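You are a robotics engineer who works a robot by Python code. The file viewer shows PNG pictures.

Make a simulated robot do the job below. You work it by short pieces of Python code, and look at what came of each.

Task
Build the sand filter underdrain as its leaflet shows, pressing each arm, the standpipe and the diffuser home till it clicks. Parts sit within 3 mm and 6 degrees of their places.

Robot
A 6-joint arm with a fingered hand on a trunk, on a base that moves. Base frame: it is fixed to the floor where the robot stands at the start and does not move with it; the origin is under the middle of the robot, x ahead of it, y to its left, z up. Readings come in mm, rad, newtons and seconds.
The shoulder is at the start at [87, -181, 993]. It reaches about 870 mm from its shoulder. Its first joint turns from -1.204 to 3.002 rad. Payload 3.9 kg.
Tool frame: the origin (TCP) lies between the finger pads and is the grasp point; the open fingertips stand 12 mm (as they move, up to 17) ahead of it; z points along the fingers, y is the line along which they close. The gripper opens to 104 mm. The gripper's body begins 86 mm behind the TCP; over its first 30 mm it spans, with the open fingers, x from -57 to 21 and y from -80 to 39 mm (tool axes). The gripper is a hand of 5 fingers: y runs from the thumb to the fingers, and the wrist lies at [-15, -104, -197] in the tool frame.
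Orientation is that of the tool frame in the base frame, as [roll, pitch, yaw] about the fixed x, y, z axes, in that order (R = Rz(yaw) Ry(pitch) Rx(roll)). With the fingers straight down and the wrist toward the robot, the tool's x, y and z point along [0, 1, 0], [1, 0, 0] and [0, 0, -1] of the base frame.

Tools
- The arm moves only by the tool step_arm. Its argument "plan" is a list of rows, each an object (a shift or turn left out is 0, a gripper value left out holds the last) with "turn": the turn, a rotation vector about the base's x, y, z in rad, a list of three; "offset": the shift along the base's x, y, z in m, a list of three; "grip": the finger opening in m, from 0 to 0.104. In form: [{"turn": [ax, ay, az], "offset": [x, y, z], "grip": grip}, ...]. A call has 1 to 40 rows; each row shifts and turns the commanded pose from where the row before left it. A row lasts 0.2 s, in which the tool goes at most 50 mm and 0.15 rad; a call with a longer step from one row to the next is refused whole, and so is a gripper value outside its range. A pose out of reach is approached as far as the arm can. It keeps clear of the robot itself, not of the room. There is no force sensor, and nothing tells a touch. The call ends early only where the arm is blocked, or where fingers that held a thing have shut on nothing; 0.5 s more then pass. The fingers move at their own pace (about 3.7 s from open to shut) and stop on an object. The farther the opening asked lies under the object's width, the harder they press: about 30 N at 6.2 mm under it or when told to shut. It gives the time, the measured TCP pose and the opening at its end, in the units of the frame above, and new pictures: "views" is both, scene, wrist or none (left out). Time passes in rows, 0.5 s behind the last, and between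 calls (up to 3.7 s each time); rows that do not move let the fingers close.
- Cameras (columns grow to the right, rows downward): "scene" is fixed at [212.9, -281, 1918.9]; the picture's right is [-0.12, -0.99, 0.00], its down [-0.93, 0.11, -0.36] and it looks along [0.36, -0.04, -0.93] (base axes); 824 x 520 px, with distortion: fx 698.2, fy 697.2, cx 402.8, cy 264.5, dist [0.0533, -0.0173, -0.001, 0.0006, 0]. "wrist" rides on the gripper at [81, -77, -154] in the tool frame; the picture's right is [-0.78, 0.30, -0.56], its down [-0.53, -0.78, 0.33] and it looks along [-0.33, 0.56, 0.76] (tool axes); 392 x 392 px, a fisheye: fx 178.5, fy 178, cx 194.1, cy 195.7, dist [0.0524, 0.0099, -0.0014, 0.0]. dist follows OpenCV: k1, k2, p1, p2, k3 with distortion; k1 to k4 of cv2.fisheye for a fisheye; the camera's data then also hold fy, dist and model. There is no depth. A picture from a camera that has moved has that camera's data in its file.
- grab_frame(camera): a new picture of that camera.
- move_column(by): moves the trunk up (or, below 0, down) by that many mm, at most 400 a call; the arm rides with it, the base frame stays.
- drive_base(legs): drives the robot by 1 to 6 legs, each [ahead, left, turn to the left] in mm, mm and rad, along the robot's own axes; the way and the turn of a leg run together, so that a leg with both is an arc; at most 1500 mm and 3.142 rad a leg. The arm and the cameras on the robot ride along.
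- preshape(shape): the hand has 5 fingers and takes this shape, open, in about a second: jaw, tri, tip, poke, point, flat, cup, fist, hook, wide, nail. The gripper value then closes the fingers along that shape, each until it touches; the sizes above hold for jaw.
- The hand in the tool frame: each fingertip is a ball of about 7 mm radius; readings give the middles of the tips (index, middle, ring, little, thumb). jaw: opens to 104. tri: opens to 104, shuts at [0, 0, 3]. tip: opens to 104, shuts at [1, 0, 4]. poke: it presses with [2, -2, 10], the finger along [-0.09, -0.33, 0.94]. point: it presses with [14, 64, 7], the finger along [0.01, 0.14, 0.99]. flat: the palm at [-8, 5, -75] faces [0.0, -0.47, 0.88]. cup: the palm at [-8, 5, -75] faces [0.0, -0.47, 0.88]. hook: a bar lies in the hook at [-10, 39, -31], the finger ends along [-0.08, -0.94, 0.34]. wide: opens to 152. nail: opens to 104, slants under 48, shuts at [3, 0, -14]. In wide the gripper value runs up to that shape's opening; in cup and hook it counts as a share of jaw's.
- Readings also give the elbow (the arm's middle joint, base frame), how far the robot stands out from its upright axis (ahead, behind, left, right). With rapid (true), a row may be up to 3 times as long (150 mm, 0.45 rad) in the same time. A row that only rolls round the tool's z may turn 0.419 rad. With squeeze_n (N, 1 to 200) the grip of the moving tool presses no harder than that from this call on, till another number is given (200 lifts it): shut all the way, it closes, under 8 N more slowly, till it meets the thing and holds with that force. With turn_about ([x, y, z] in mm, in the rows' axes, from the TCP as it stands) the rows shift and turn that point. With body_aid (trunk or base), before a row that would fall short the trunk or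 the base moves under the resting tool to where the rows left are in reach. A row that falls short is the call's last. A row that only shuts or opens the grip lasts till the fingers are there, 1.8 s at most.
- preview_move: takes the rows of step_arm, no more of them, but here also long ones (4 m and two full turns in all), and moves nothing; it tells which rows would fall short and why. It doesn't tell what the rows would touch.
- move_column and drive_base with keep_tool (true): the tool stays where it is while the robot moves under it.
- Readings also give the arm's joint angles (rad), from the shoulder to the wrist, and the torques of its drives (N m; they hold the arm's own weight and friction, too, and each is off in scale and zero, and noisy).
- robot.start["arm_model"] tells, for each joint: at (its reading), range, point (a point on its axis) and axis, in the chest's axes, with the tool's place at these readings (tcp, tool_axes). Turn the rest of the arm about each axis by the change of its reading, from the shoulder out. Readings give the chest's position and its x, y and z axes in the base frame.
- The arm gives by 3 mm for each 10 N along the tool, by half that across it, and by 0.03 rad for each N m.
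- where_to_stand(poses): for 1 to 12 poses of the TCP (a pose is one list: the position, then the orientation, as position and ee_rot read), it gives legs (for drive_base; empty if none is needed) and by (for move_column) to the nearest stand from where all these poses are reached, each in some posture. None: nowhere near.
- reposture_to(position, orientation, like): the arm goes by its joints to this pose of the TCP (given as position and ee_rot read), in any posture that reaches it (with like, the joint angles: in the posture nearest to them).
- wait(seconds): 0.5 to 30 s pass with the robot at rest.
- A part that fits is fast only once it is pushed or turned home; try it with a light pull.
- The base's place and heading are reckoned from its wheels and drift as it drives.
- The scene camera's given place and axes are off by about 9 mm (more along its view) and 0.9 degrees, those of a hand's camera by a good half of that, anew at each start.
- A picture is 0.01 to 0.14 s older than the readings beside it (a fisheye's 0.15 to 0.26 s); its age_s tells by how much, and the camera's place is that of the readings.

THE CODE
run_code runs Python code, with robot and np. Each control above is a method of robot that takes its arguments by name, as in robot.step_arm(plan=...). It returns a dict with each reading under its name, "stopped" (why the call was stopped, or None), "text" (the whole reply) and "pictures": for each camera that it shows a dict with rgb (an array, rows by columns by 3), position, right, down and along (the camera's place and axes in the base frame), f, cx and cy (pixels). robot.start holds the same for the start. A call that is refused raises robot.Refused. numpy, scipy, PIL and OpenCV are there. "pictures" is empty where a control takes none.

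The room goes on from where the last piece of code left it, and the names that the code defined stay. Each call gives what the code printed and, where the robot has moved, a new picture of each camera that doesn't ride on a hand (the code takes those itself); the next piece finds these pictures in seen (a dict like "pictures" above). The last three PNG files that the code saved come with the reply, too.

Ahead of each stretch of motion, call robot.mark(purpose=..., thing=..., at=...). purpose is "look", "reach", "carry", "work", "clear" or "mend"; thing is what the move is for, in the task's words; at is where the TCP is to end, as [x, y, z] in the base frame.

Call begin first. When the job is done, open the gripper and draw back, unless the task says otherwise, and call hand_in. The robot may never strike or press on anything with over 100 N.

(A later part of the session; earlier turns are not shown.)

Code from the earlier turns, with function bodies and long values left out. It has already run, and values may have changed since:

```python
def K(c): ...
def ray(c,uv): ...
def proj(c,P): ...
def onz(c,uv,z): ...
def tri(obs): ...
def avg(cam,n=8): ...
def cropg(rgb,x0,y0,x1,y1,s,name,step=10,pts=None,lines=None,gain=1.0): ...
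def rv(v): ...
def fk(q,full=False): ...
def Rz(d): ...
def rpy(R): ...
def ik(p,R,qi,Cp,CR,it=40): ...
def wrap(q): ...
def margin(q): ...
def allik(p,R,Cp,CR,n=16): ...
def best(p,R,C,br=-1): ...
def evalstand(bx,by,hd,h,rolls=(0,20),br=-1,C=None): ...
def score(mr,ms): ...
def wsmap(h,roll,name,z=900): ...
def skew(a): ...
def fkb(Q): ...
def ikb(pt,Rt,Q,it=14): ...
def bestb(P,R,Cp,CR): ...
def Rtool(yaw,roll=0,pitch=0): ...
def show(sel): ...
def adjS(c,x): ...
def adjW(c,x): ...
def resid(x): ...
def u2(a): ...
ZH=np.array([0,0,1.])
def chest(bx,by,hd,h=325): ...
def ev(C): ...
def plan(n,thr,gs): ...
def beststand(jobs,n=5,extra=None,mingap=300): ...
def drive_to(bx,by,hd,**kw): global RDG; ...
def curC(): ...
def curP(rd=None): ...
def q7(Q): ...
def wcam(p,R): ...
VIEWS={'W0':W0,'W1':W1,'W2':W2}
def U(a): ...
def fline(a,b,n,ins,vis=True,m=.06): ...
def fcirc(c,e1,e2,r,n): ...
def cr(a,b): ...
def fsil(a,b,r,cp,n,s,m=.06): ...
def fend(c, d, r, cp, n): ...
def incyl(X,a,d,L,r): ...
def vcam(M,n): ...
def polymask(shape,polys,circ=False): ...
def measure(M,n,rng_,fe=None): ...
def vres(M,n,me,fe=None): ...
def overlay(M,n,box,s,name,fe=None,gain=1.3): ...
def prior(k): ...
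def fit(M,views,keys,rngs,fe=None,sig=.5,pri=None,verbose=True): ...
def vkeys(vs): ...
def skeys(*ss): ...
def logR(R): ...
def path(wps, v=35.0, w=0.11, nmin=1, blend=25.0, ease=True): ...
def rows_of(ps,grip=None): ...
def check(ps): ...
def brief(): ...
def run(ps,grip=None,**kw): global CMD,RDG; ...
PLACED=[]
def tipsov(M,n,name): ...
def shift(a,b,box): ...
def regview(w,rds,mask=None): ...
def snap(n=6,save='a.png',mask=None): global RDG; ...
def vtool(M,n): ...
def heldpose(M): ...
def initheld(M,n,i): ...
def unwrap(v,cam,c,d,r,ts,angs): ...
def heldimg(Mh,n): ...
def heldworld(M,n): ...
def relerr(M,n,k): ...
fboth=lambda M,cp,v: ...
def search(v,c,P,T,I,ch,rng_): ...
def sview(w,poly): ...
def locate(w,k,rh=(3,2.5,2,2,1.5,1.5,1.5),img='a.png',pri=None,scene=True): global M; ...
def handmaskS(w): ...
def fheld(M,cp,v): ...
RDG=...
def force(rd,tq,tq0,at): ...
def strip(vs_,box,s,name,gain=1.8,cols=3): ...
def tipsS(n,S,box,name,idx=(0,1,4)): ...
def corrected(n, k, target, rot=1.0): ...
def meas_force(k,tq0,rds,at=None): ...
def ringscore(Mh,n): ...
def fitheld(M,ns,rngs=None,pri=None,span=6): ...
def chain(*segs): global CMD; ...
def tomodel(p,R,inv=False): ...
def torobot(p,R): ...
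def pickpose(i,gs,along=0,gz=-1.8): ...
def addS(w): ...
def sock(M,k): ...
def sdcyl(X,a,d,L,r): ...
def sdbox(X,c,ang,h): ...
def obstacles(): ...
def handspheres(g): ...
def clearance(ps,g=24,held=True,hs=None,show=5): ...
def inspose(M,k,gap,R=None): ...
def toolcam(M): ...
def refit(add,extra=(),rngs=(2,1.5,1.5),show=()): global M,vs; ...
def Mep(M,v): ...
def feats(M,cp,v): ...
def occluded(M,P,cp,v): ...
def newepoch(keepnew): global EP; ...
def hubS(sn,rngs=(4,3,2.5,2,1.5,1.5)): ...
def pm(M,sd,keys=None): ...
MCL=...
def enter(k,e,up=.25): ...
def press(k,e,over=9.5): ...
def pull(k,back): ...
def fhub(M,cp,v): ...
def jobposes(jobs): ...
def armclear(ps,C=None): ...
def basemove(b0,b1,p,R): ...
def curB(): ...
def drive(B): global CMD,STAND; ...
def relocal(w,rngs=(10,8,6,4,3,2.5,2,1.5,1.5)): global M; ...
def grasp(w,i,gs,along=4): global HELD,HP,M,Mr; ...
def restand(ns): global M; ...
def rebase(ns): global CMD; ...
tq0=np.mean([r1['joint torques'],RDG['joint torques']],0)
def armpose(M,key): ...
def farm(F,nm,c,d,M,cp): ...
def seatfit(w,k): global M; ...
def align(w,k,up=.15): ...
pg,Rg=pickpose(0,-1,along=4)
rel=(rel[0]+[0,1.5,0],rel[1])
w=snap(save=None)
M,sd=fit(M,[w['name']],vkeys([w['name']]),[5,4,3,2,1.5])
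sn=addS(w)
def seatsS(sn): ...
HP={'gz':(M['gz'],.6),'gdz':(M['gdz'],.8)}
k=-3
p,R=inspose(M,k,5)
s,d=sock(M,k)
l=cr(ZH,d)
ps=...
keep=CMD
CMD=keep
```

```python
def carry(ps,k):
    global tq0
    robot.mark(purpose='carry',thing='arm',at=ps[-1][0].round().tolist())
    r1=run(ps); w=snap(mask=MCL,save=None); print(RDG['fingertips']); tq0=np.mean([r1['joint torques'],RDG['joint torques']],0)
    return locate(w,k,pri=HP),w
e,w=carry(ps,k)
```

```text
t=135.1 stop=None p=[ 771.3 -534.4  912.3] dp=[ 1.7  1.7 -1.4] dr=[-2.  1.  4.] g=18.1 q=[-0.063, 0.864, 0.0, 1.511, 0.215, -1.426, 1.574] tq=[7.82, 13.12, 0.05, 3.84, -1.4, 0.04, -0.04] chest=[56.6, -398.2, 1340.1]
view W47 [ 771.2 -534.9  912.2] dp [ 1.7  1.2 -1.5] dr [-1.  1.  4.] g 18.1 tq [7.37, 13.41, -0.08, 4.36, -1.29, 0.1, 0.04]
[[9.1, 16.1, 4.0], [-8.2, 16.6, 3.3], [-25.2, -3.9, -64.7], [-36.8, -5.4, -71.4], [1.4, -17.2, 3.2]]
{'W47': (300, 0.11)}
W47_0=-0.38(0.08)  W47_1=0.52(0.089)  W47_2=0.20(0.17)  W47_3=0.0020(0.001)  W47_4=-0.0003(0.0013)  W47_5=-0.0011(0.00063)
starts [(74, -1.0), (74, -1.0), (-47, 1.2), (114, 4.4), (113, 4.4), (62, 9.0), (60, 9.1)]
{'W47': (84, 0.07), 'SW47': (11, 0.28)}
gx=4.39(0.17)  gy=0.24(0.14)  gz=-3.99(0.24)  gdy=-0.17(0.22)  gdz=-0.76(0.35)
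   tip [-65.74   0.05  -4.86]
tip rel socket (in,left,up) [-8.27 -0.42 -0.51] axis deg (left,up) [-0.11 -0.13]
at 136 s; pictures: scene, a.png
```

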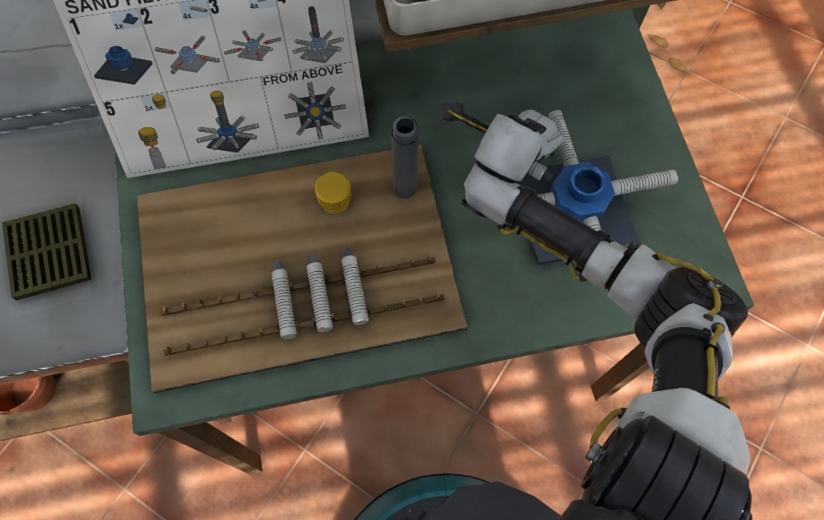

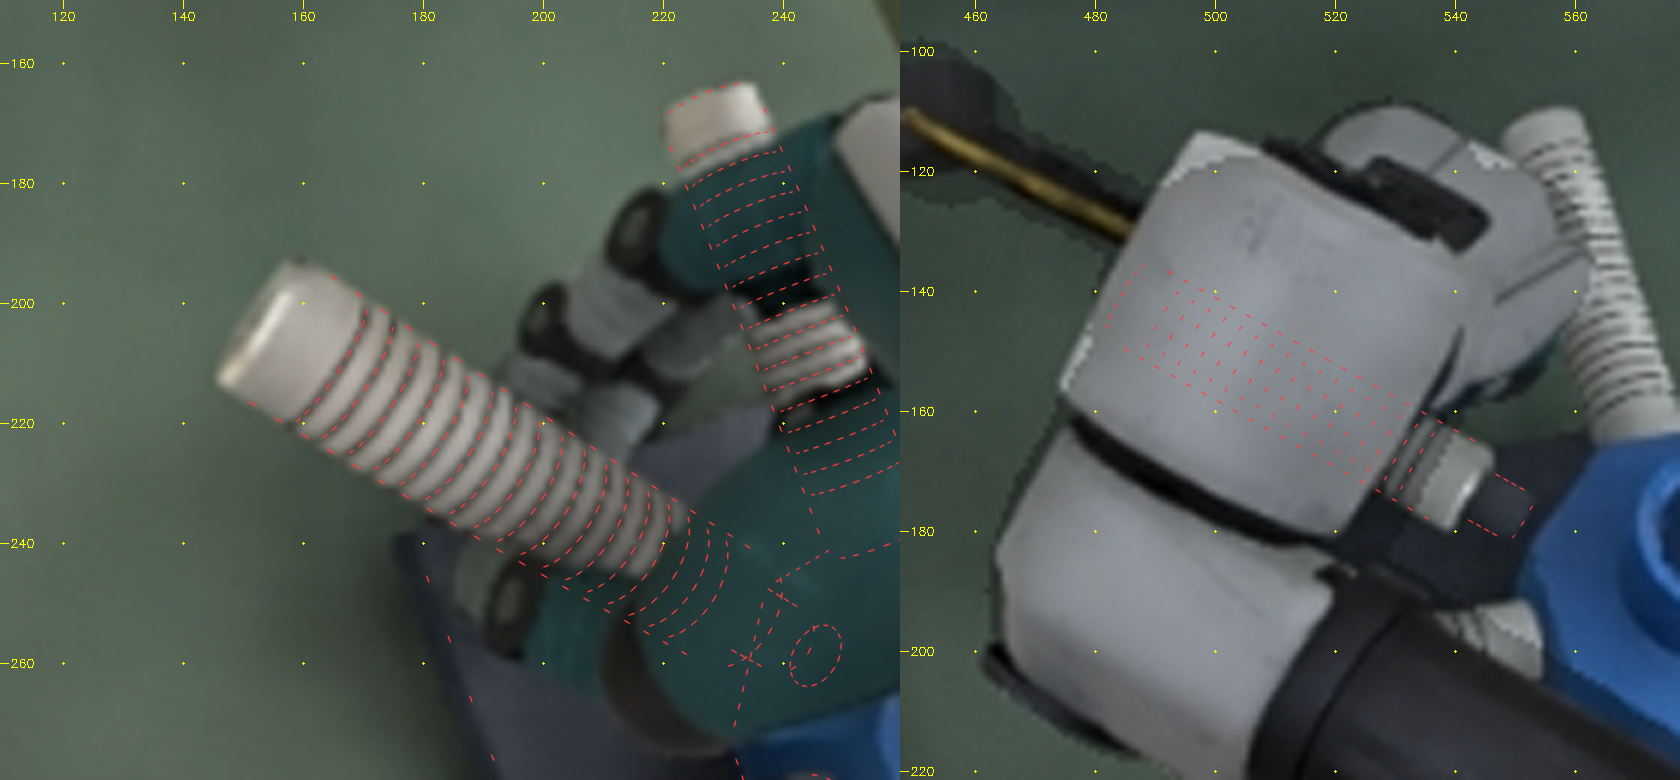

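```python
def insert(k,e,over):
    global HP
    HP={'gz':(M['gz'],.6),'gdz':(M['gdz'],.7)}
    ok,e,w=enter(k,e,up=.1)
    if not ok: return e,w
    dd,F,w=press(k,e,over=over)
    if F[0]>-9.5 and dd<3:
        ex=min(5,over*(11.5/max(-F[0],4)-1)); d=sock(M,k)[1]; p0=CMD[0].copy(); r1=run([(p0+d*ex*f,CMD[1]) for f in(.5,1)]); over+=ex
        w=snap(mask=MCL,save=None); dd=seatfit(w,k)[f'k{k}d']; F=meas_force(k,tq0,[r1,RDG],at=[0,0,0])
    if F[0]<-9.5: dd,F,w=pull(k,over*1.42)
    return e,w
e,w=insert(k,e,8.5)
```

```text
t=136.2 stop=None p=[ 765.9 -541.4  912.1] dp=[ 0.2  0.  -2.2] dr=[-2.  1.  4.] g=18.1 q=[-0.108, 0.894, 0.0, 1.539, 0.241, -1.421, 1.606] tq=[6.86, 14.11, 0.0, 4.34, -1.22, 0.16, 0.03] chest=[56.5, -398.5, 1340.1]
view W48 [ 766.4 -541.3  912.6] dp [ 0.8  0.1 -1.7] dr [-1.  1.  4.] g 18.1 tq [6.76, 13.85, 0.0, 4.33, -1.22, 0.19, 0.05]
{'W48': (308, 0.13)}
W48_0=-0.15(0.081)  W48_1=1.46(0.082)  W48_2=0.50(0.16)  W48_3=0.0027(0.00098)  W48_4=0.0007(0.0012)  W48_5=-0.0010(0.00069)
starts [(66, -0.5), (66, -0.5), (-21, 2.3), (110, 4.4), (-21, 6.3), (66, 9.1), (66, 9.0)]
{'W48': (84, 0.06), 'SW48': (5, 0.24)}
gx=4.43(0.24)  gy=0.20(0.18)  gz=-4.07(0.31)  gdy=-0.16(0.27)  gdz=-0.78(0.42)
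   tip [-65.71   0.02  -4.96]
tip rel socket (in,left,up) [-1.13 -0.43  0.29] axis deg (left,up) [-0.1  -0.14]
t=137.8 stop=None p=[ 764.  -543.2  913.3] dp=[ 0.4  1.2 -0.9] dr=[-2.  1.  4.] g=18.1 q=[-0.129, 0.911, 0.0, 1.557, 0.255, -1.419, 1.623] tq=[6.28, 13.91, 0.17, 4.17, -1.24, 0.13, 0.03] chest=[56.5, -398.2, 1340.1]
view W49 [ 764.2 -543.4  913.5] dp [ 0.6  1.  -0.6] dr [-2.  2.  3.] g 18.1 tq [7.35, 13.51, 0.1, 3.96, -1.33, 0.08, 0.01]
{'W49': (313, 0.13)}
W49_0=-0.34(0.077)  W49_1=0.80(0.077)  W49_2=0.54(0.15)  W49_3=0.0019(0.00095)  W49_4=-0.0007(0.0012)  W49_5=-0.0004(0.0007)
starts [(71, -0.9), (71, -0.9), (115, 4.1), (115, 4.1), (-22, 6.3), (77, 9.1), (77, 9.1)]
{'W49': (87, 0.06), 'SW49': (6, 0.15)}
gx=4.10(0.25)  gy=0.02(0.18)  gz=-3.97(0.32)  gdy=0.78(0.25)  gdz=0.03(0.41)
   tip [-66.04   0.9   -3.94]
tip rel socket (in,left,up) [2.84 0.38 0.28] axis deg (left,up) [ 0.77 -0.84]
force on part (in,left,up) [ 0.  -0.2  0.5]
t=139.7 stop=None p=[ 754.2 -554.6  913.4] dp=[ 3.6  5.3 -0.8] dr=[ 6. -4. 10.] g=18.0 q=[-0.269, 1.012, 0.0, 1.632, 0.332, -1.368, 1.737] tq=[0.67, 12.92, 0.12, 1.02, -0.83, -2.9, -0.4] chest=[60.1, -394.8, 1341.6]
view W50 [ 754.1 -554.7  913.3] dp [ 3.5  5.3 -0.9] dr [ 8. -4.  9.] g 18.0 tq [0.61, 13.18, 0.1, 0.62, -0.87, -3.06, -0.39]
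{'W50': (94, 0.07)}
k-3d=1.14(0.033)  k-3l=-0.21(0.33)  k-3y=-0.18(0.23)
force on part (in,left,up) [-13.6   0.5  -1.1]
t=141.5 stop=None p=[ 756.5 -552.3  912.9] dp=[-1.8 -1.6 -1.3] dr=[ 1.  7. -4.] g=18.0 q=[-0.195, 0.958, 0.0, 1.593, 0.298, -1.408, 1.676] tq=[8.79, 15.35, 0.12, 5.06, -1.77, 0.59, -0.03] chest=[57.3, -397.9, 1339.9]
view W51 [ 756.6 -552.5  913. ] dp [-1.8 -1.8 -1.2] dr [-1.  8. -4.] g 18.0 tq [8.64, 14.64, -0.07, 5.6, -1.85, 0.84, 0.12]
{'W51': (87, 0.07)}
k-3d=1.45(0.034)  k-3l=-0.23(0.37)  k-3y=-0.20(0.26)
force on part (in,left,up) [ 2.3  0.3 -2.9]
{'W51': (328, 0.12)}
W51_0=-0.34(0.073)  W51_1=0.52(0.066)  W51_2=0.63(0.15)  W51_3=0.0026(0.00091)  W51_4=-0.0011(0.0011)  W51_5=-0.0007(0.00081)
starts [(77, 0.0), (77, 0.1), (116, 4.7), (116, 4.7), (116, 4.8), (119, 4.8), (69, 9.6)]
{'W51': (87, 0.07), 'SW51': (4, 0.08)}
gx=4.79(0.2)  gy=0.24(0.17)  gz=-3.65(0.27)  gdy=0.48(0.27)  gdz=-0.19(0.38)
   tip [-65.35   0.79  -3.86]
tip rel socket (in,left,up) [14.25 -0.02 -0.11] axis deg (left,up) [ 0.07 -0.49]
at 142 s; pictures: scene, a.png, b.png
```

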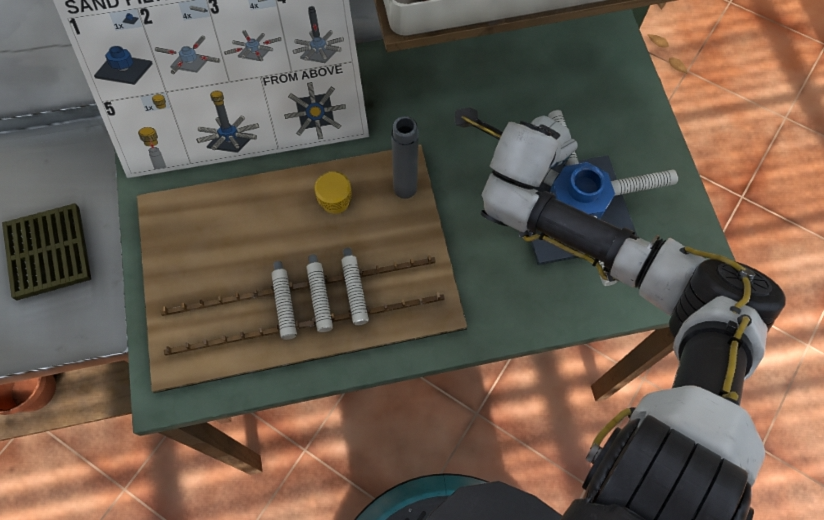

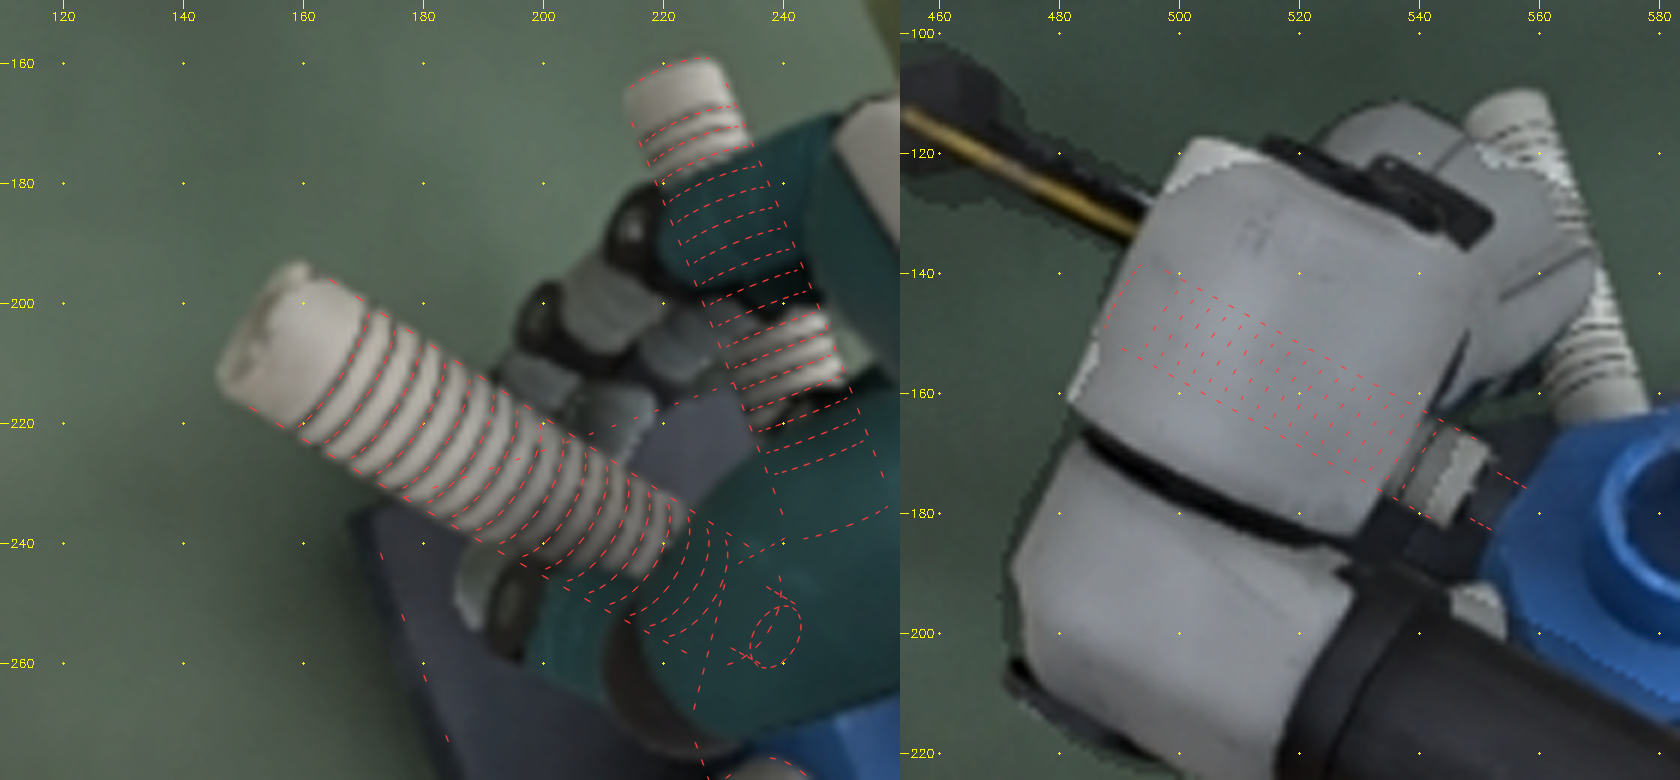

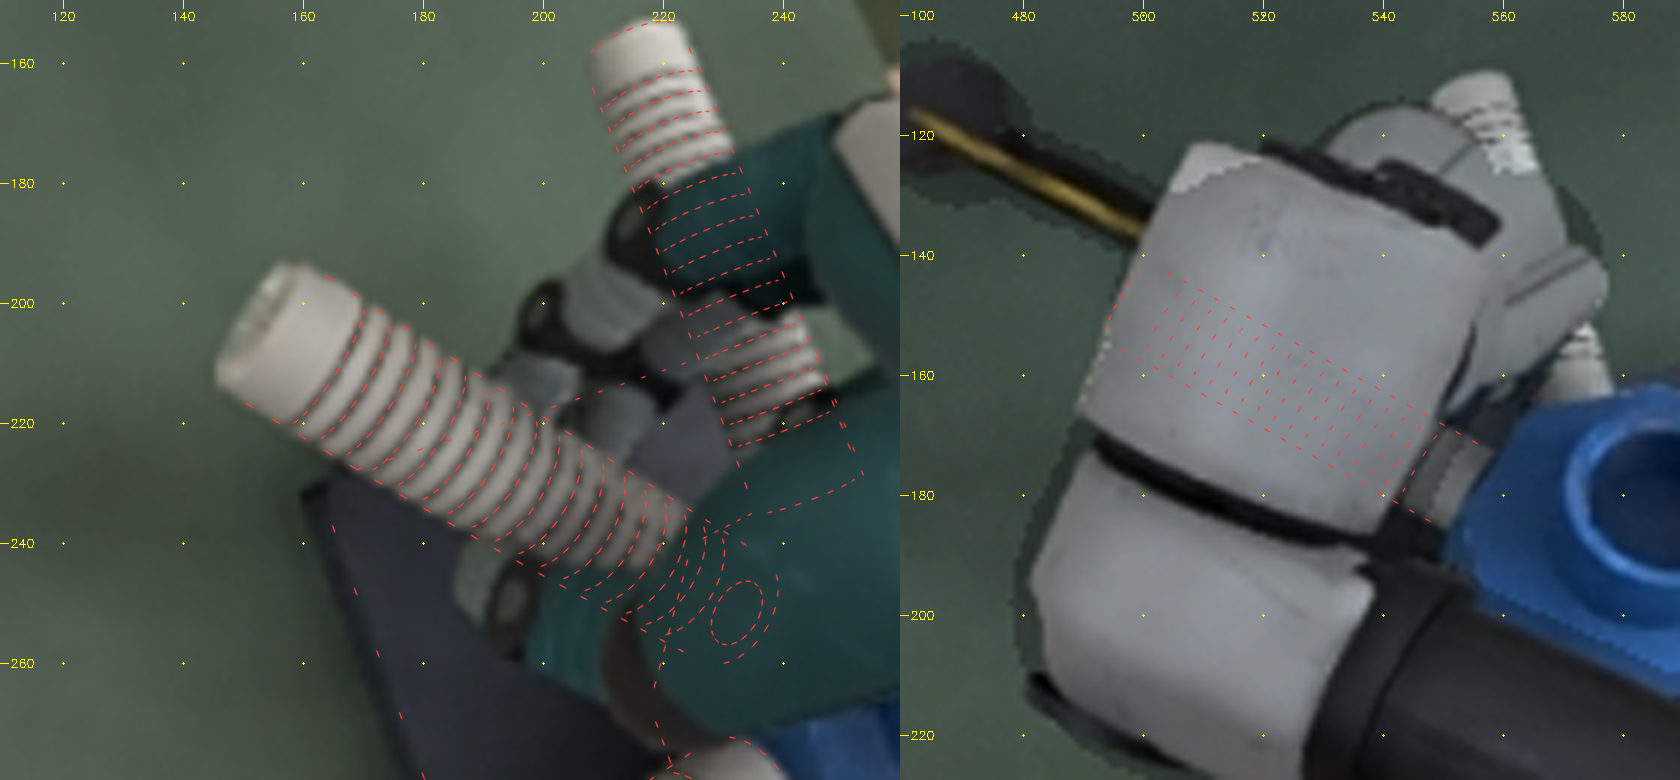

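```python
PLACED.append(-3)
EP_=np.array([[766,-346,1035.],[697,-621,1105],[697,-621,1140],[755,-227,905],[755,-227,960],[697,-621,1185]]); ER_=np.array([Rtool(y) for y in (10,0,0,35,35,0)])
o=beststand([('s',3,'B')],n=8,extra=(EP_,ER_),mingap=310)
B3=(5,-175,21); P,R=jobposes([('p',4,'A'),('s',-1,'A'),('p',6,'B'),('s',1,'B'),('p',5,'B')]); print(bestb(P,R,*chest(*B3))[0].round(2))
pg,Rg=pickpose(3,-1,along=4); pa_,Ra_=basemove(B3,curB(),pg+ZH*48,Rg)
s,d=sock(M,-3); keep=CMD; rel=(CMD[0]+d*2.5,CMD[1]); CMD=list(rel); up=CMD[0]+ZH*34
ps=chain(([(up,CMD[1])],dict(v=17,ease=False)),([(up+[-20,25,10],CMD[1]),([695,-450,955],Rtool(-20)),([620,-300,946],Rtool(30)),(pa_,Ra_)],dict(v=46,w=.14,blend=25)))
print(pa_); clearance(ps,40,held=False); print(armclear(ps).round(2))
CMD=[pa_,Ra_]; b0=np.array(curB()); sw=[basemove(b0,b0+(np.array(B3)-b0)*f,pa_,Ra_) for f in np.linspace(0,1,8)]; print(np.array([a for a,b in sw]).round()); clearance(sw,40,held=False); CMD=keep
t=check([rel]+ps)
```

```text
[(np.float64(0.256), 90, -450, 30), (np.float64(0.167), 118, -425, 25), (np.float64(0.142), 88, -425, 25), (np.float64(0.132), 122, -475, 30), (np.float64(0.119), 113, -375, 20), (np.float64(0.116), 143, -375, 20), (np.float64(0.107), 94, -500, 35), (np.float64(0.1), 115, -400, 20)]
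[0.57 0.59 0.52 0.36 0.38 0.32 0.26 0.26 0.27]
[0.43 0.43 0.32 0.5  0.45 0.38 0.28 0.28 0.17 0.56 0.49 0.42 0.2  0.2  0.18]
[570.07  -80.394 932.953]
  hand-s-3:  [ 5 10 13 13 32 57 82 99 99 99 99 99 99 99 99 99 99 99 99 99 99 99 99 99]
  hand-s-2:  [18 30 29 20 15 20 28 43 67 86 99 99 99 99 99 99 99 99 99 99 99 99 99 99]
  hand-s4:  [17 23 35 58 91 99 99 99 99 99 99 99 99 99 99 99 99 99 99 99 99 99 99 99]
  hand-neck:  [18 26 36 46 66 89 99 99 99 99 99 99 99 99 99 99 99 99 99 99 99 99 99 99]
  hand-hub:  [22 35 35 42 64 87 99 99 99 99 99 99 99 99 99 99 99 99 99 99 99 99 99 99]
  hand-r3:  [99 99 99 99 99 99 99 99 99 99 99 99 99 94 75 58 43 32 26 26 27 23 24 29]
  hand-r4:  [99 99 99 99 99 99 99 99 99 99 99 86 66 49 37 30 29 31 26 26 31 43 58 70]
  hand-pipe:  [54 63 63 59 62 69 48 32 29 35 46 65 76 87 99 99 99 99 99 99 99 99 99 99]
[0.38 0.3  0.31 0.38 0.47 0.48 0.52 0.52 0.5  0.48 0.47 0.47 0.49 0.51 0.54 0.58 0.6  0.56 0.51 0.47 0.42 0.37 0.33 0.31]
[[ 570.  -80.  933.]
 [ 578.  -86.  933.]
 [ 584.  -93.  933.]
 [ 588. -101.  933.]
 [ 589. -109.  933.]
 [ 588. -118.  933.]
 [ 584. -128.  933.]
 [ 577. -138.  933.]]
  hand-r3:  [33 29 25 22 21 21 23 26]
  hand-r4:  [75 70 65 57 50 43 36 30]
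margins [0.45 0.38 0.3  0.31 0.38 0.47 0.48 0.52 0.52 0.5  0.48 0.47 0.47 0.49 0.51 0.54 0.58 0.6  0.56 0.51 0.47 0.42 0.37 0.33 0.31]
every row is in reach
fingertips at the last pose, as now bent (base frame): [[553.0, -72.0, 929.0], [569.0, -63.0, 929.0], [594.0, -71.0, 998.0], [604.0, -65.0, 1004.0], [578.0, -94.0, 930.0]]
at 142 s; pictures: scene
```

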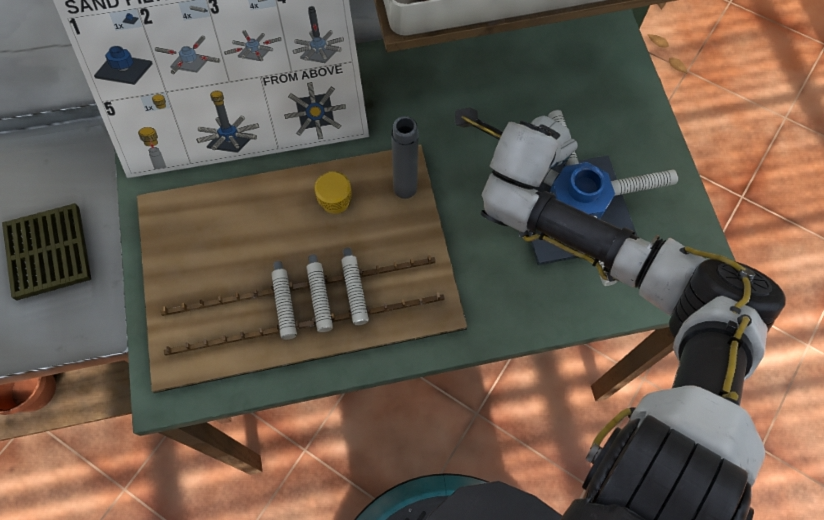

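```python
print(rel, B3, pg, len(ps))
print(curP(), curC())
```

```text
(array([ 756.732, -552.61 ,  914.152]), array([[ 0.644,  0.765,  0.009],
       [ 0.765, -0.644,  0.011],
       [ 0.015, -0.   , -1.   ]])) (5, -175, 21) [ 577.471 -138.232  884.953] 24
(array([ 756.6, -552.2,  912.9]), array([[ 0.647,  0.762,  0.002],
       [ 0.762, -0.647,  0.01 ],
       [ 0.009, -0.005, -1.   ]])) (array([  57.6, -397.7, 1340. ]), array([[ 0.673, -0.74 ,  0.004],
       [ 0.74 ,  0.673, -0.003],
       [-0.   ,  0.005,  1.   ]]))
at 142 s; pictures: none, as the robot has not moved
```

```python
robot.mark(purpose='clear',thing='arm',at=(rel[0]+ZH*33).round().tolist())
run([rel]*2,grip=[None,39])
robot.mark(purpose='reach',thing='arm',at=pg.round().tolist())
run(ps); drive(B3)
w=snap(save=None); relocal(w); sn=addS(w); hubS(sn); Mh=seatsS(sn)
overlay(M,w['name'],None,2,'a.png') if False else None
print(w['name'],sn)
```

```text
t=143.7 stop=None p=[ 756.  -551.5  914.8] dp=[-0.7  1.1  0.6] dr=[-0.  5.  0.] g=38.8 q=[-0.208, 0.969, 0.0, 1.6, 0.305, -1.403, 1.684] tq=[6.13, 13.33, 0.11, 3.43, -1.25, -0.01, 0.01] chest=[57.5, -396.2, 1341.8]
t=149.1 stop=None p=[571.9 -80.5 932.6] dp=[ 1.8 -0.1 -0.4] dr=[-3.  2.  1.] g=38.8 q=[0.639, 0.099, 0.0, 1.269, 0.712, -1.7, -1.178] tq=[16.56, 1.23, 0.07, 7.01, 0.07, 0.42, 0.06] chest=[56.8, -393.1, 1340.4]
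None (4.5, -175.2, np.float64(20.798367963248882))
t=151.5 stop=None p=[ 582.  -140.4  933.4] dp=[4.9 0.  0.4] dr=[-2.  4. -1.] g=38.8 q=[0.637, 0.098, 0.0, 1.271, 0.71, -1.7, -1.175] tq=[16.78, 1.23, -0.07, 6.97, 0.18, 0.33, -0.02] chest=[-18.7, -187.4, 1341.2]
view W52 [ 582.  -141.2  933.1] dp [ 4.9 -0.8  0.2] dr [-3.  3. -1.] g 38.8 tq [16.92, 0.56, -0.25, 6.77, 0.12, 0.36, 0.04]
{'W52': (665, 0.11)}
st3_0=0.28(0.14)  st3_1=1.60(0.061)  st3_2=0.0056(0.00055)
{'W52': (664, 0.1)}
st3_0=0.25(0.71)  st3_1=1.57(0.47)  st3_2=0.0054(0.0018)  W52_0=-0.00(0.45)  W52_1=-0.00(0.45)  W52_2=0.23(0.12)  W52_3=-0.0003(0.00094)  W52_4=0.0024(0.00092)  W52_5=-0.0000(0.0017)
{'SW52': (718, 0.14)}
hub by scene [-0.01, -0.01, -0.03]
{'SW52': (718, 0.14)}
hx=697.26(0.039)  hy=-621.50(0.036)  ha=5.4701(0.019)  k0d=1.55(0.062)  k2d=1.45(0.063)  k-2d=1.80(0.06)  k4d=1.48(0.073)  k-3d=1.68(0.063)
W52 SW52
at 152 s; pictures: scene
```

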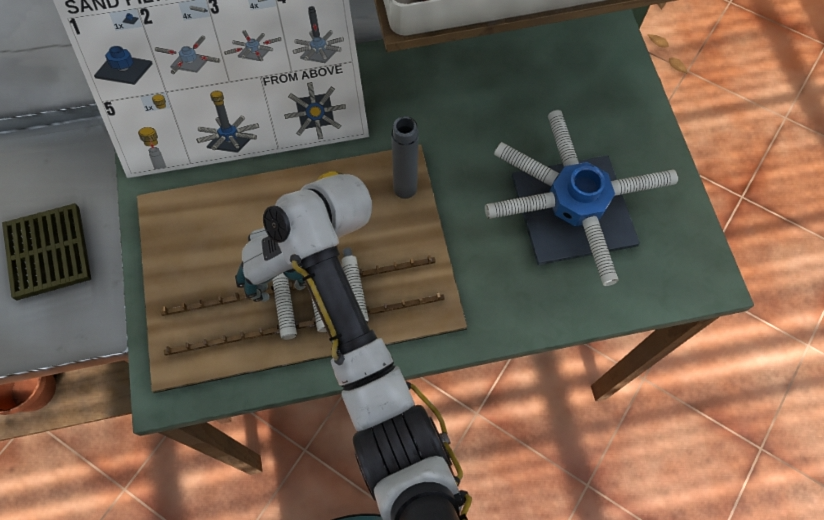

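```python
wg=grasp(w,3,-1,along=4)
ns=[n for n in VIEWS if n[0]=='W'][-3:]; print(ns)
restand(ns[-2:]); rebase(ns)
```

```text
tracking error [ 4.9 -0.8  0.4]
t=153.9 stop=None p=[ 577.8 -136.4  886.6] dp=[ 3.9 -0.7  2.3] dr=[0. 4. 4.] g=38.8 q=[0.623, 0.08, 0.0, 1.141, 0.689, -1.59, -1.267] tq=[16.3, 1.05, 0.09, 7.14, 0.11, 0.23, 0.04] chest=[-18.6, -187.8, 1341.2]
view W53 [ 578.  -136.8  886.3] dp [ 4.2 -1.1  2. ] dr [-1.  4.  4.] g 38.8 tq [17.29, 0.71, -0.15, 6.92, 0.1, 0.28, 0.05]
error at grasp [ 0.1 -0.2  0.8]
t=156.0 stop=None p=[ 577.7 -136.1  886.5] dp=[ 3.8 -0.4  2.2] dr=[0. 4. 4.] g=18.4 q=[0.623, 0.08, 0.0, 1.141, 0.691, -1.59, -1.267] tq=[17.05, 1.41, 0.17, 6.87, -0.18, 0.2, -0.01] chest=[-18.7, -187.5, 1341.2]
view W54 [ 577.9 -136.4  886.2] dp [ 4.  -0.7  2. ] dr [-1.  4.  4.] g 18.4 tq [17.28, 1.67, 0.22, 6.77, -0.25, 0.27, -0.01]
[[7.9, 14.7, 4.0], [-10.0, 14.6, 3.6], [-23.9, -6.1, -64.7], [-36.2, -7.0, -68.3], [0.2, -17.9, 2.6]]
rack pose in hand [np.float64(4.03), np.float64(0.2), np.float64(-1.41), np.float64(-0.16), np.float64(-0.36)]
{'W54': (487, 0.11)}
W54_0=-0.54(0.071)  W54_1=0.32(0.045)  W54_2=-0.93(0.11)  W54_3=-0.0012(0.00084)  W54_4=0.0011(0.00096)  W54_5=-0.0017(0.00063)
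starts [(115, -1.1), (115, -1.1), (195, 3.9), (195, 3.9), (195, 4.0), (109, 8.9), (109, 8.9)]
{'W54': (92, 0.08), 'SW54': (63, 0.21)}
gx=3.95(0.12)  gy=-0.86(0.14)  gz=-1.84(0.19)  gdy=-0.43(0.24)  gdz=-0.25(0.25)
   tip [-66.19  -1.34  -2.12]
['W52', 'W53', 'W54']
st3_0=-1.02(0.51)  st3_1=1.74(0.33)  st3_2=0.0033(0.0013)
rebase [ 4.368 -0.866  1.404] [-0.001  0.004  0.002]
at 156 s; pictures: scene, a.png
```

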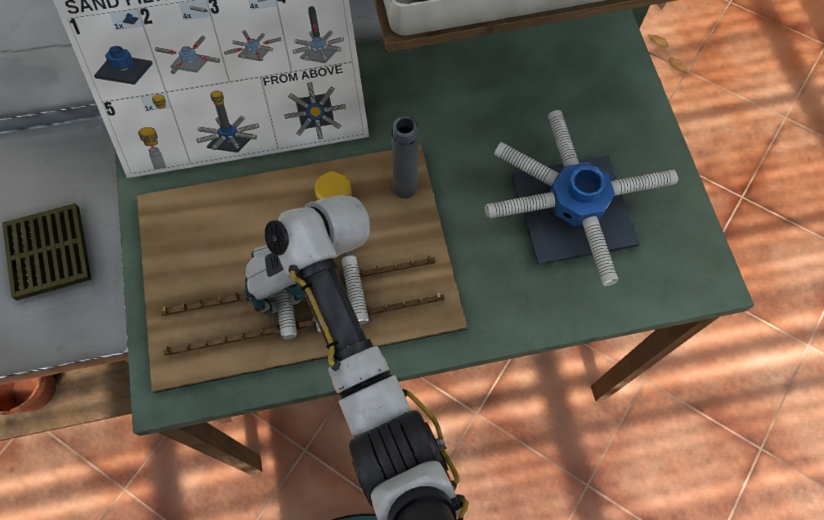

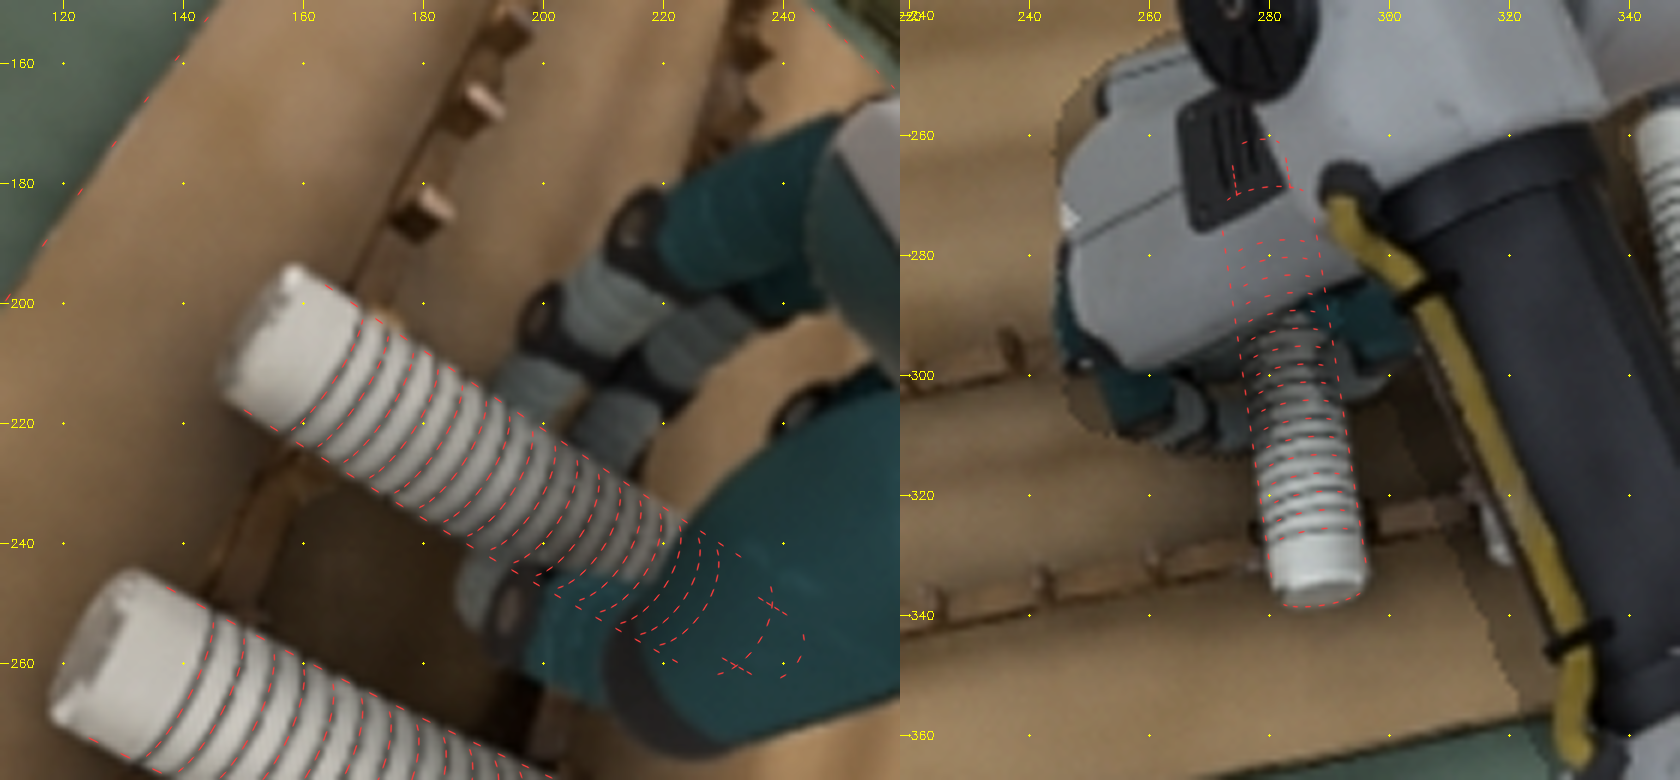

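```python
k=-1
p1,R1=inspose(M,k,5); d=sock(M,k)[1]; p0,R0=CMD
print(p1,R1)
Rm=rv(.5*logR(R1@R0.T))@R0
ps=chain(([(p0+ZH*24,R0)],dict(v=12,nmin=3)),([(p0+np.array([0,-25,58.]),rv(.08*logR(R1@R0.T))@R0),(p1-d*25+np.array([-4,40,34.]),R1),(p1-d*14+ZH*12,R1),(p1,R1)],dict()))
print(len(ps)); 
for p,R in ps: print(p.round(0))
```

```text
[ 608.938 -548.434  914.936] [[-0.774  0.634 -0.003]
 [ 0.634  0.774  0.003]
 [ 0.004  0.    -1.   ]]
17
[ 578. -137.  892.]
[ 578. -137.  904.]
[ 578. -137.  910.]
[ 578. -147.  923.]
[ 579. -172.  941.]
[ 579. -205.  944.]
[ 580. -239.  945.]
[ 581. -273.  945.]
[ 582. -308.  946.]
[ 582. -342.  947.]
[ 583. -376.  947.]
[ 584. -410.  948.]
[ 585. -445.  948.]
[ 586. -479.  948.]
[ 591. -510.  940.]
[ 600. -538.  925.]
[ 609. -548.  915.]
at 156 s; pictures: none, as the robot has not moved
```

```python
ps=chain(([(p0+ZH*24,R0)],dict(v=12,nmin=3)),([(p0+np.array([0,-25,58.]),rv(.08*logR(R1@R0.T))@R0),(p1-d*14+np.array([-6,28,40.]),R1),(p1-d*6+ZH*18,R1)],dict(blend=18)),([(p1,R1)],dict(v=10,nmin=2,ease=False)))
clearance(ps); armclear(ps); t=check(ps)
for p,R in ps[-6:]: print(p.round(0))
```

```text
part-hub:  [99 99 99 99 99 99 99 99 99 99 99 99 99 81 51 22  9  6  3]
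  hand-table:  [ 5 13 23 31 47 60 62 63 64 66 67 68 69 70 71 59 50 41 32]
  hand-r4:  [ 5 12 18 19 22 32 34 45 67 95 99 99 99 99 99 99 99 99 99]
  part-table:  [ 7 15 25 33 49 62 64 65 66 67 69 70 71 72 72 61 52 43 34]
  part-s-2:  [99 99 99 99 99 99 99 99 99 99 79 51 38 39 42 35 28 24 21]
  part-s0:  [99 99 99 99 99 99 99 99 99 99 99 99 99 99 76 44 28 24 21]
  part-neck:  [99 99 99 99 99 99 99 99 99 99 99 99 99 99 68 42 29 26 26]
  hand-hub:  [99 99 99 99 99 99 99 99 99 99 99 99 99 99 89 61 46 37 28]
margins [0.11 0.1  0.1  0.1  0.12 0.18 0.25 0.33 0.4  0.48 0.57 0.65 0.72 0.69 0.67 0.73 0.78 0.81 0.84]
every row is in reach
fingertips at the last pose, as now bent (base frame): [[612.0, -532.0, 910.0], [626.0, -544.0, 910.0], [623.0, -569.0, 978.0], [632.0, -577.0, 983.0], [597.0, -563.0, 911.0]]
[ 590. -470.  954.]
[ 592. -503.  954.]
[ 599. -531.  942.]
[ 604. -545.  933.]
[ 607. -547.  924.]
[ 609. -548.  915.]
at 156 s; pictures: scene
```

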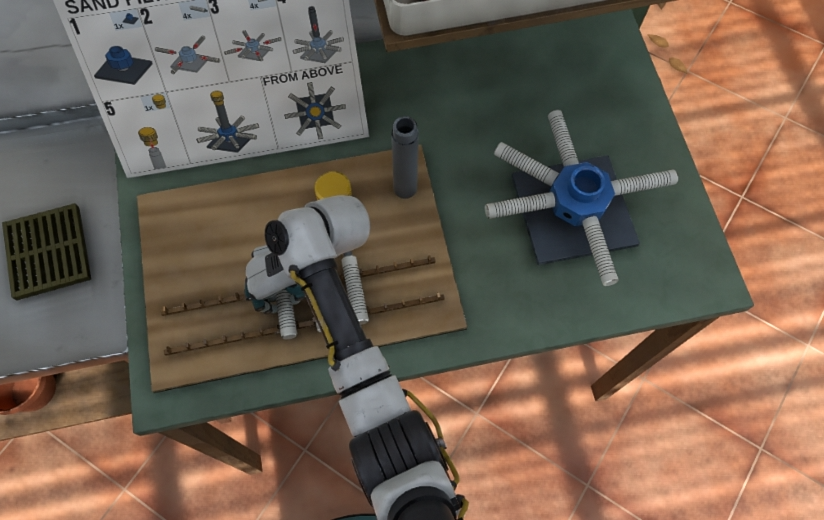

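```python
p1,R1=inspose(M,k,5.5)
ps=chain(([(p0+ZH*24,R0)],dict(v=12,nmin=3)),([(p0+np.array([0,-25,58.]),rv(.08*logR(R1@R0.T))@R0),(p1-d*14+np.array([-6,28,40.]),R1),(p1-d*8+ZH*16,R1)],dict(blend=18)),([(p1,R1)],dict(v=10,nmin=2,ease=False)))
e,w=carry(ps,k); print(e)
```

```text
t=160.8 stop=None p=[ 609.4 -550.3  913. ] dp=[ 0.8 -2.2 -1.9] dr=[-7.  2. -2.] g=17.7 q=[0.257, 0.951, 0.0, 1.148, 1.419, -1.169, -0.967] tq=[9.64, 14.7, -0.01, 4.55, -0.04, 0.49, -0.04] chest=[-20.2, -191.9, 1341.3]
view W55 [ 608.8 -550.9  913.1] dp [ 0.3 -2.7 -1.8] dr [-6.  2. -2.] g 17.7 tq [9.83, 15.26, 0.19, 4.75, -0.13, 0.52, 0.03]
[[7.9, 14.7, 4.0], [-8.9, 15.6, 3.6], [-25.0, -4.3, -65.7], [-36.9, -6.3, -70.1], [-1.2, -18.0, 3.6]]
{'W55': (498, 0.24)}
W55_0=0.30(0.092)  W55_1=0.71(0.092)  W55_2=-0.09(0.12)  W55_3=0.0009(0.00048)  W55_4=-0.0002(0.00088)  W55_5=0.0032(0.00047)
starts [(121, -1.9), (211, 3.1), (211, 3.1), (211, 3.1), (134, 8.1), (134, 8.1), (134, 8.1)]
{'W55': (87, 0.08), 'SW55': (71, 0.13)}
gx=3.14(0.11)  gy=-1.08(0.11)  gz=-1.85(0.19)  gdy=1.15(0.2)  gdz=0.40(0.22)
   tip [-66.99   0.22  -1.39]
tip rel socket (in,left,up) [-2.97  0.43 -2.49] axis deg (left,up) [ 1.5  -0.49]
[-2.968  0.429 -2.49 ]
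at 161 s; pictures: scene, a.png
```

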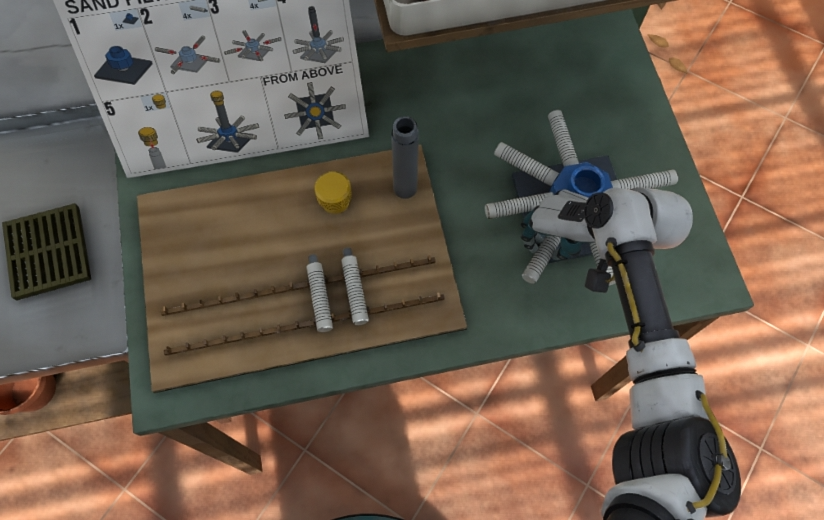

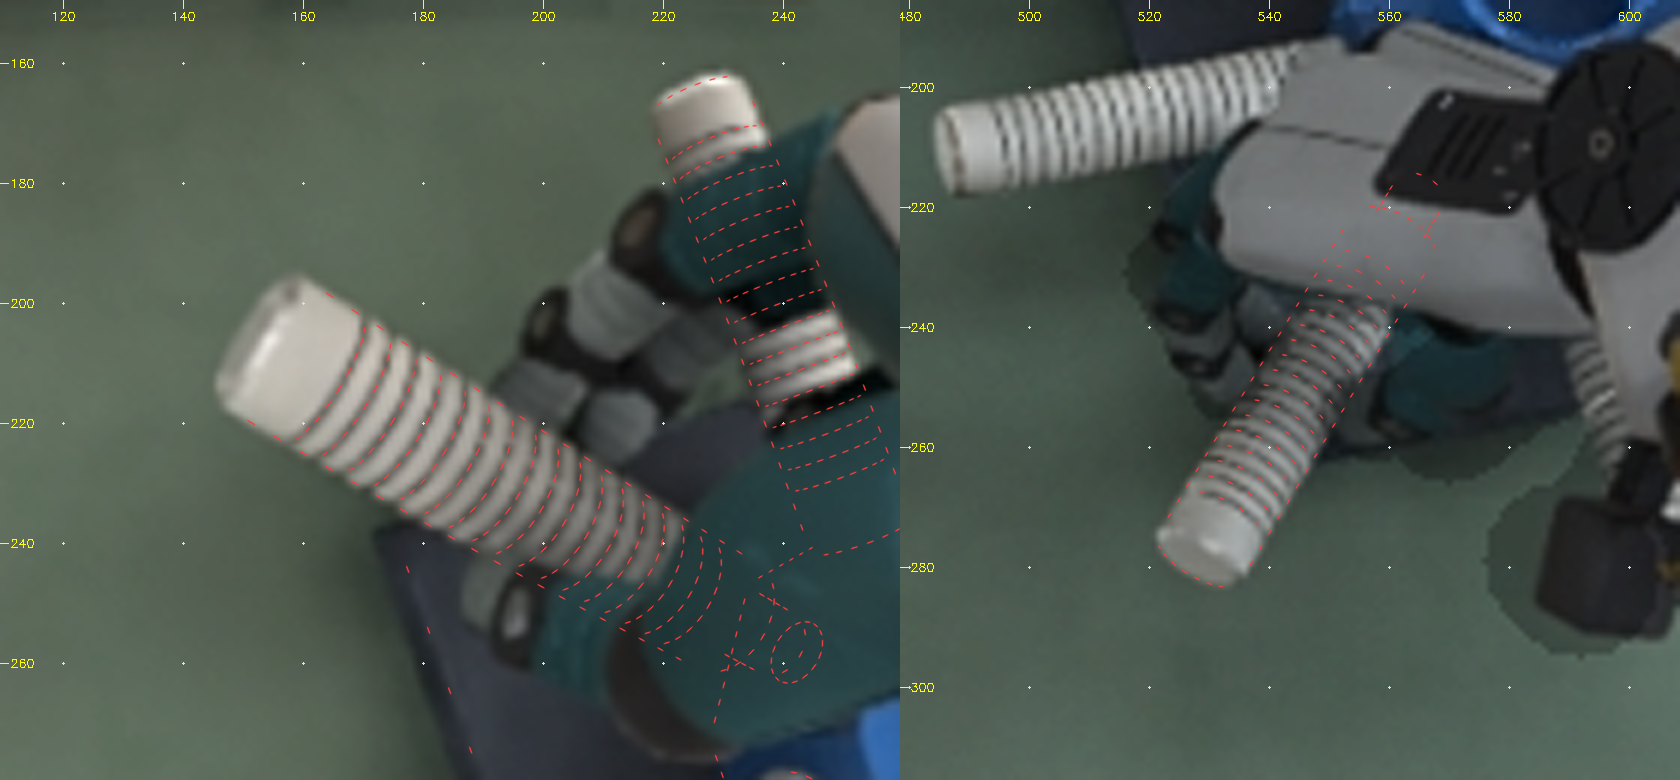

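```python
e,w=align(w,k); print(e)
```

```text
t=162.2 stop=None p=[ 609.3 -550.   915.6] dp=[-0.8 -1.9 -1.5] dr=[-2. -3.  1.] g=17.8 q=[0.236, 0.962, 0.0, 1.175, 1.422, -1.145, -0.935] tq=[10.36, 14.01, 0.15, 4.24, -0.11, 0.46, -0.03] chest=[-20.5, -192.0, 1341.3]
view W56 [ 609.1 -549.9  915.5] dp [-1.  -1.8 -1.6] dr [-2. -2.  3.] g 17.8 tq [10.21, 14.17, 0.15, 4.43, -0.12, 0.53, -0.02]
{'W56': (495, 0.2)}
W56_0=1.39(0.089)  W56_1=0.25(0.092)  W56_2=0.14(0.11)  W56_3=0.0002(0.00048)  W56_4=0.0012(0.00086)  W56_5=0.0015(0.00046)
starts [(117, -1.8), (117, -1.8), (215, 3.2), (215, 3.2), (215, 3.2), (133, 8.2), (133, 8.2)]
{'W56': (89, 0.06), 'SW56': (70, 0.09)}
gx=3.20(0.11)  gy=-0.88(0.11)  gz=-1.81(0.19)  gdy=1.04(0.2)  gdz=0.59(0.22)
   tip [-66.93   0.3   -1.14]
tip rel socket (in,left,up) [-2.29  0.55  0.3 ] axis deg (left,up) [ 0.39 -0.31]
[-2.288  0.551  0.301]
at 163 s; pictures: scene
```

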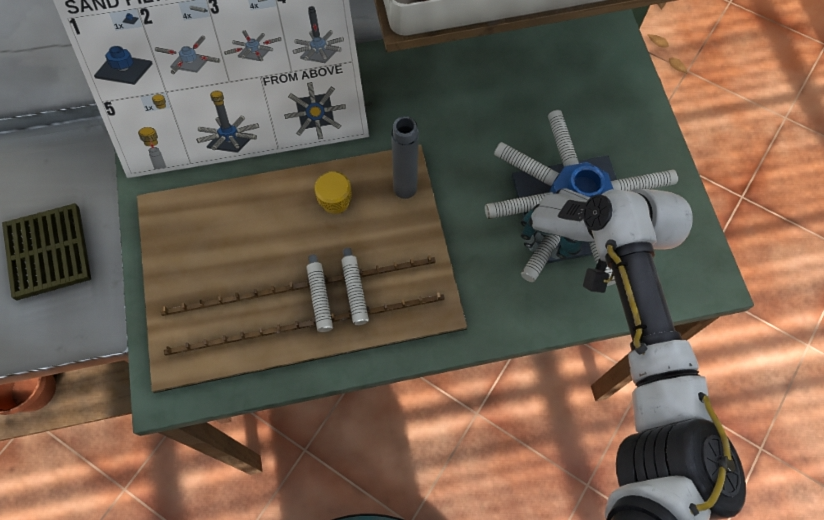

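```python
e,w=insert(k,e,over=8.5); print(e)
```

```text
t=163.7 stop=None p=[ 613.8 -551.3  915.5] dp=[ 0.3  0.2 -1.5] dr=[ 0. -0.  3.] g=17.5 q=[0.271, 0.948, 0.0, 1.138, 1.407, -1.164, -0.956] tq=[10.67, 14.41, -0.11, 4.35, -0.18, 0.45, -0.03] chest=[-20.4, -191.8, 1341.3]
view W57 [ 614.1 -551.3  915.8] dp [ 0.6  0.2 -1.2] dr [-0. -1.  3.] g 17.5 tq [9.79, 14.78, -0.07, 4.94, -0.13, 0.54, 0.04]
{'W57': (502, 0.22)}
W57_0=0.65(0.083)  W57_1=-0.25(0.085)  W57_2=0.19(0.11)  W57_3=-0.0009(0.00047)  W57_4=-0.0001(0.00087)  W57_5=0.0020(0.00047)
starts [(125, -1.3), (125, -1.3), (223, 3.7), (223, 3.7), (223, 3.7), (140, 8.7), (140, 8.7)]
{'W57': (92, 0.06), 'SW57': (72, 0.09)}
gx=3.69(0.11)  gy=-0.91(0.1)  gz=-1.95(0.18)  gdy=-0.46(0.19)  gdz=1.04(0.22)
   tip [-66.44  -1.42  -0.77]
tip rel socket (in,left,up) [1.67 0.11 0.2 ] axis deg (left,up) [-0.96 -0.72]
force on part (in,left,up) [-0.2 -0.   0.3]
t=165.7 stop=None p=[ 626.  -561.2  914.4] dp=[-4.   4.  -2.6] dr=[5. 3. 7.] g=17.5 q=[0.426, 0.897, 0.0, 0.949, 1.349, -1.236, -1.073] tq=[13.98, 16.56, -0.02, 4.78, -1.34, 2.78, -0.36] chest=[-22.3, -188.7, 1340.9]
view W58 [ 626.1 -562.   914.5] dp [-3.8  3.2 -2.5] dr [4. 4. 8.] g 18.0 tq [13.35, 17.2, -0.05, 5.17, -1.3, 2.98, -0.38]
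{'W58': (95, 0.07)}
k-1d=1.27(0.033)  k-1l=-0.04(0.35)  k-1y=-0.96(0.24)
force on part (in,left,up) [-11.4  -2.4   2.3]
t=167.3 stop=None p=[ 622.5 -561.   915.3] dp=[ 1.8 -3.5 -1.7] dr=[-7. -4. -1.] g=17.4 q=[0.34, 0.927, 0.0, 1.058, 1.377, -1.19, -1.007] tq=[9.79, 12.19, 0.11, 5.58, 0.86, -0.4, 0.17] chest=[-18.4, -192.6, 1341.7]
view W59 [ 622.5 -561.4  915.3] dp [ 1.8 -3.9 -1.6] dr [-6. -3. -3.] g 17.4 tq [9.84, 11.93, 0.16, 5.72, 0.92, -0.5, 0.2]
{'W59': (87, 0.06)}
k-1d=1.55(0.035)  k-1l=-0.25(0.4)  k-1y=-0.16(0.27)
force on part (in,left,up) [ 5.5 -1.2 -0.5]
{'W59': (524, 0.2)}
W59_0=1.11(0.073)  W59_1=1.33(0.071)  W59_2=-0.44(0.1)  W59_3=0.0010(0.00044)  W59_4=-0.0002(0.00087)  W59_5=0.0029(0.00045)
starts [(113, -1.9), (114, -1.9), (211, 3.2), (211, 3.2), (211, 3.2), (130, 8.1), (130, 8.1)]
{'W59': (87, 0.09), 'SW59': (71, 0.11)}
gx=3.16(0.12)  gy=-1.42(0.12)  gz=-2.03(0.21)  gdy=0.90(0.22)  gdz=0.70(0.24)
   tip [-66.97  -0.41  -1.25]
tip rel socket (in,left,up) [14.47 -0.02 -0.09] axis deg (left,up) [ 0.04 -0.15]
[1.672 0.105 0.2  ]
at 168 s; pictures: scene, a.png, b.png
```

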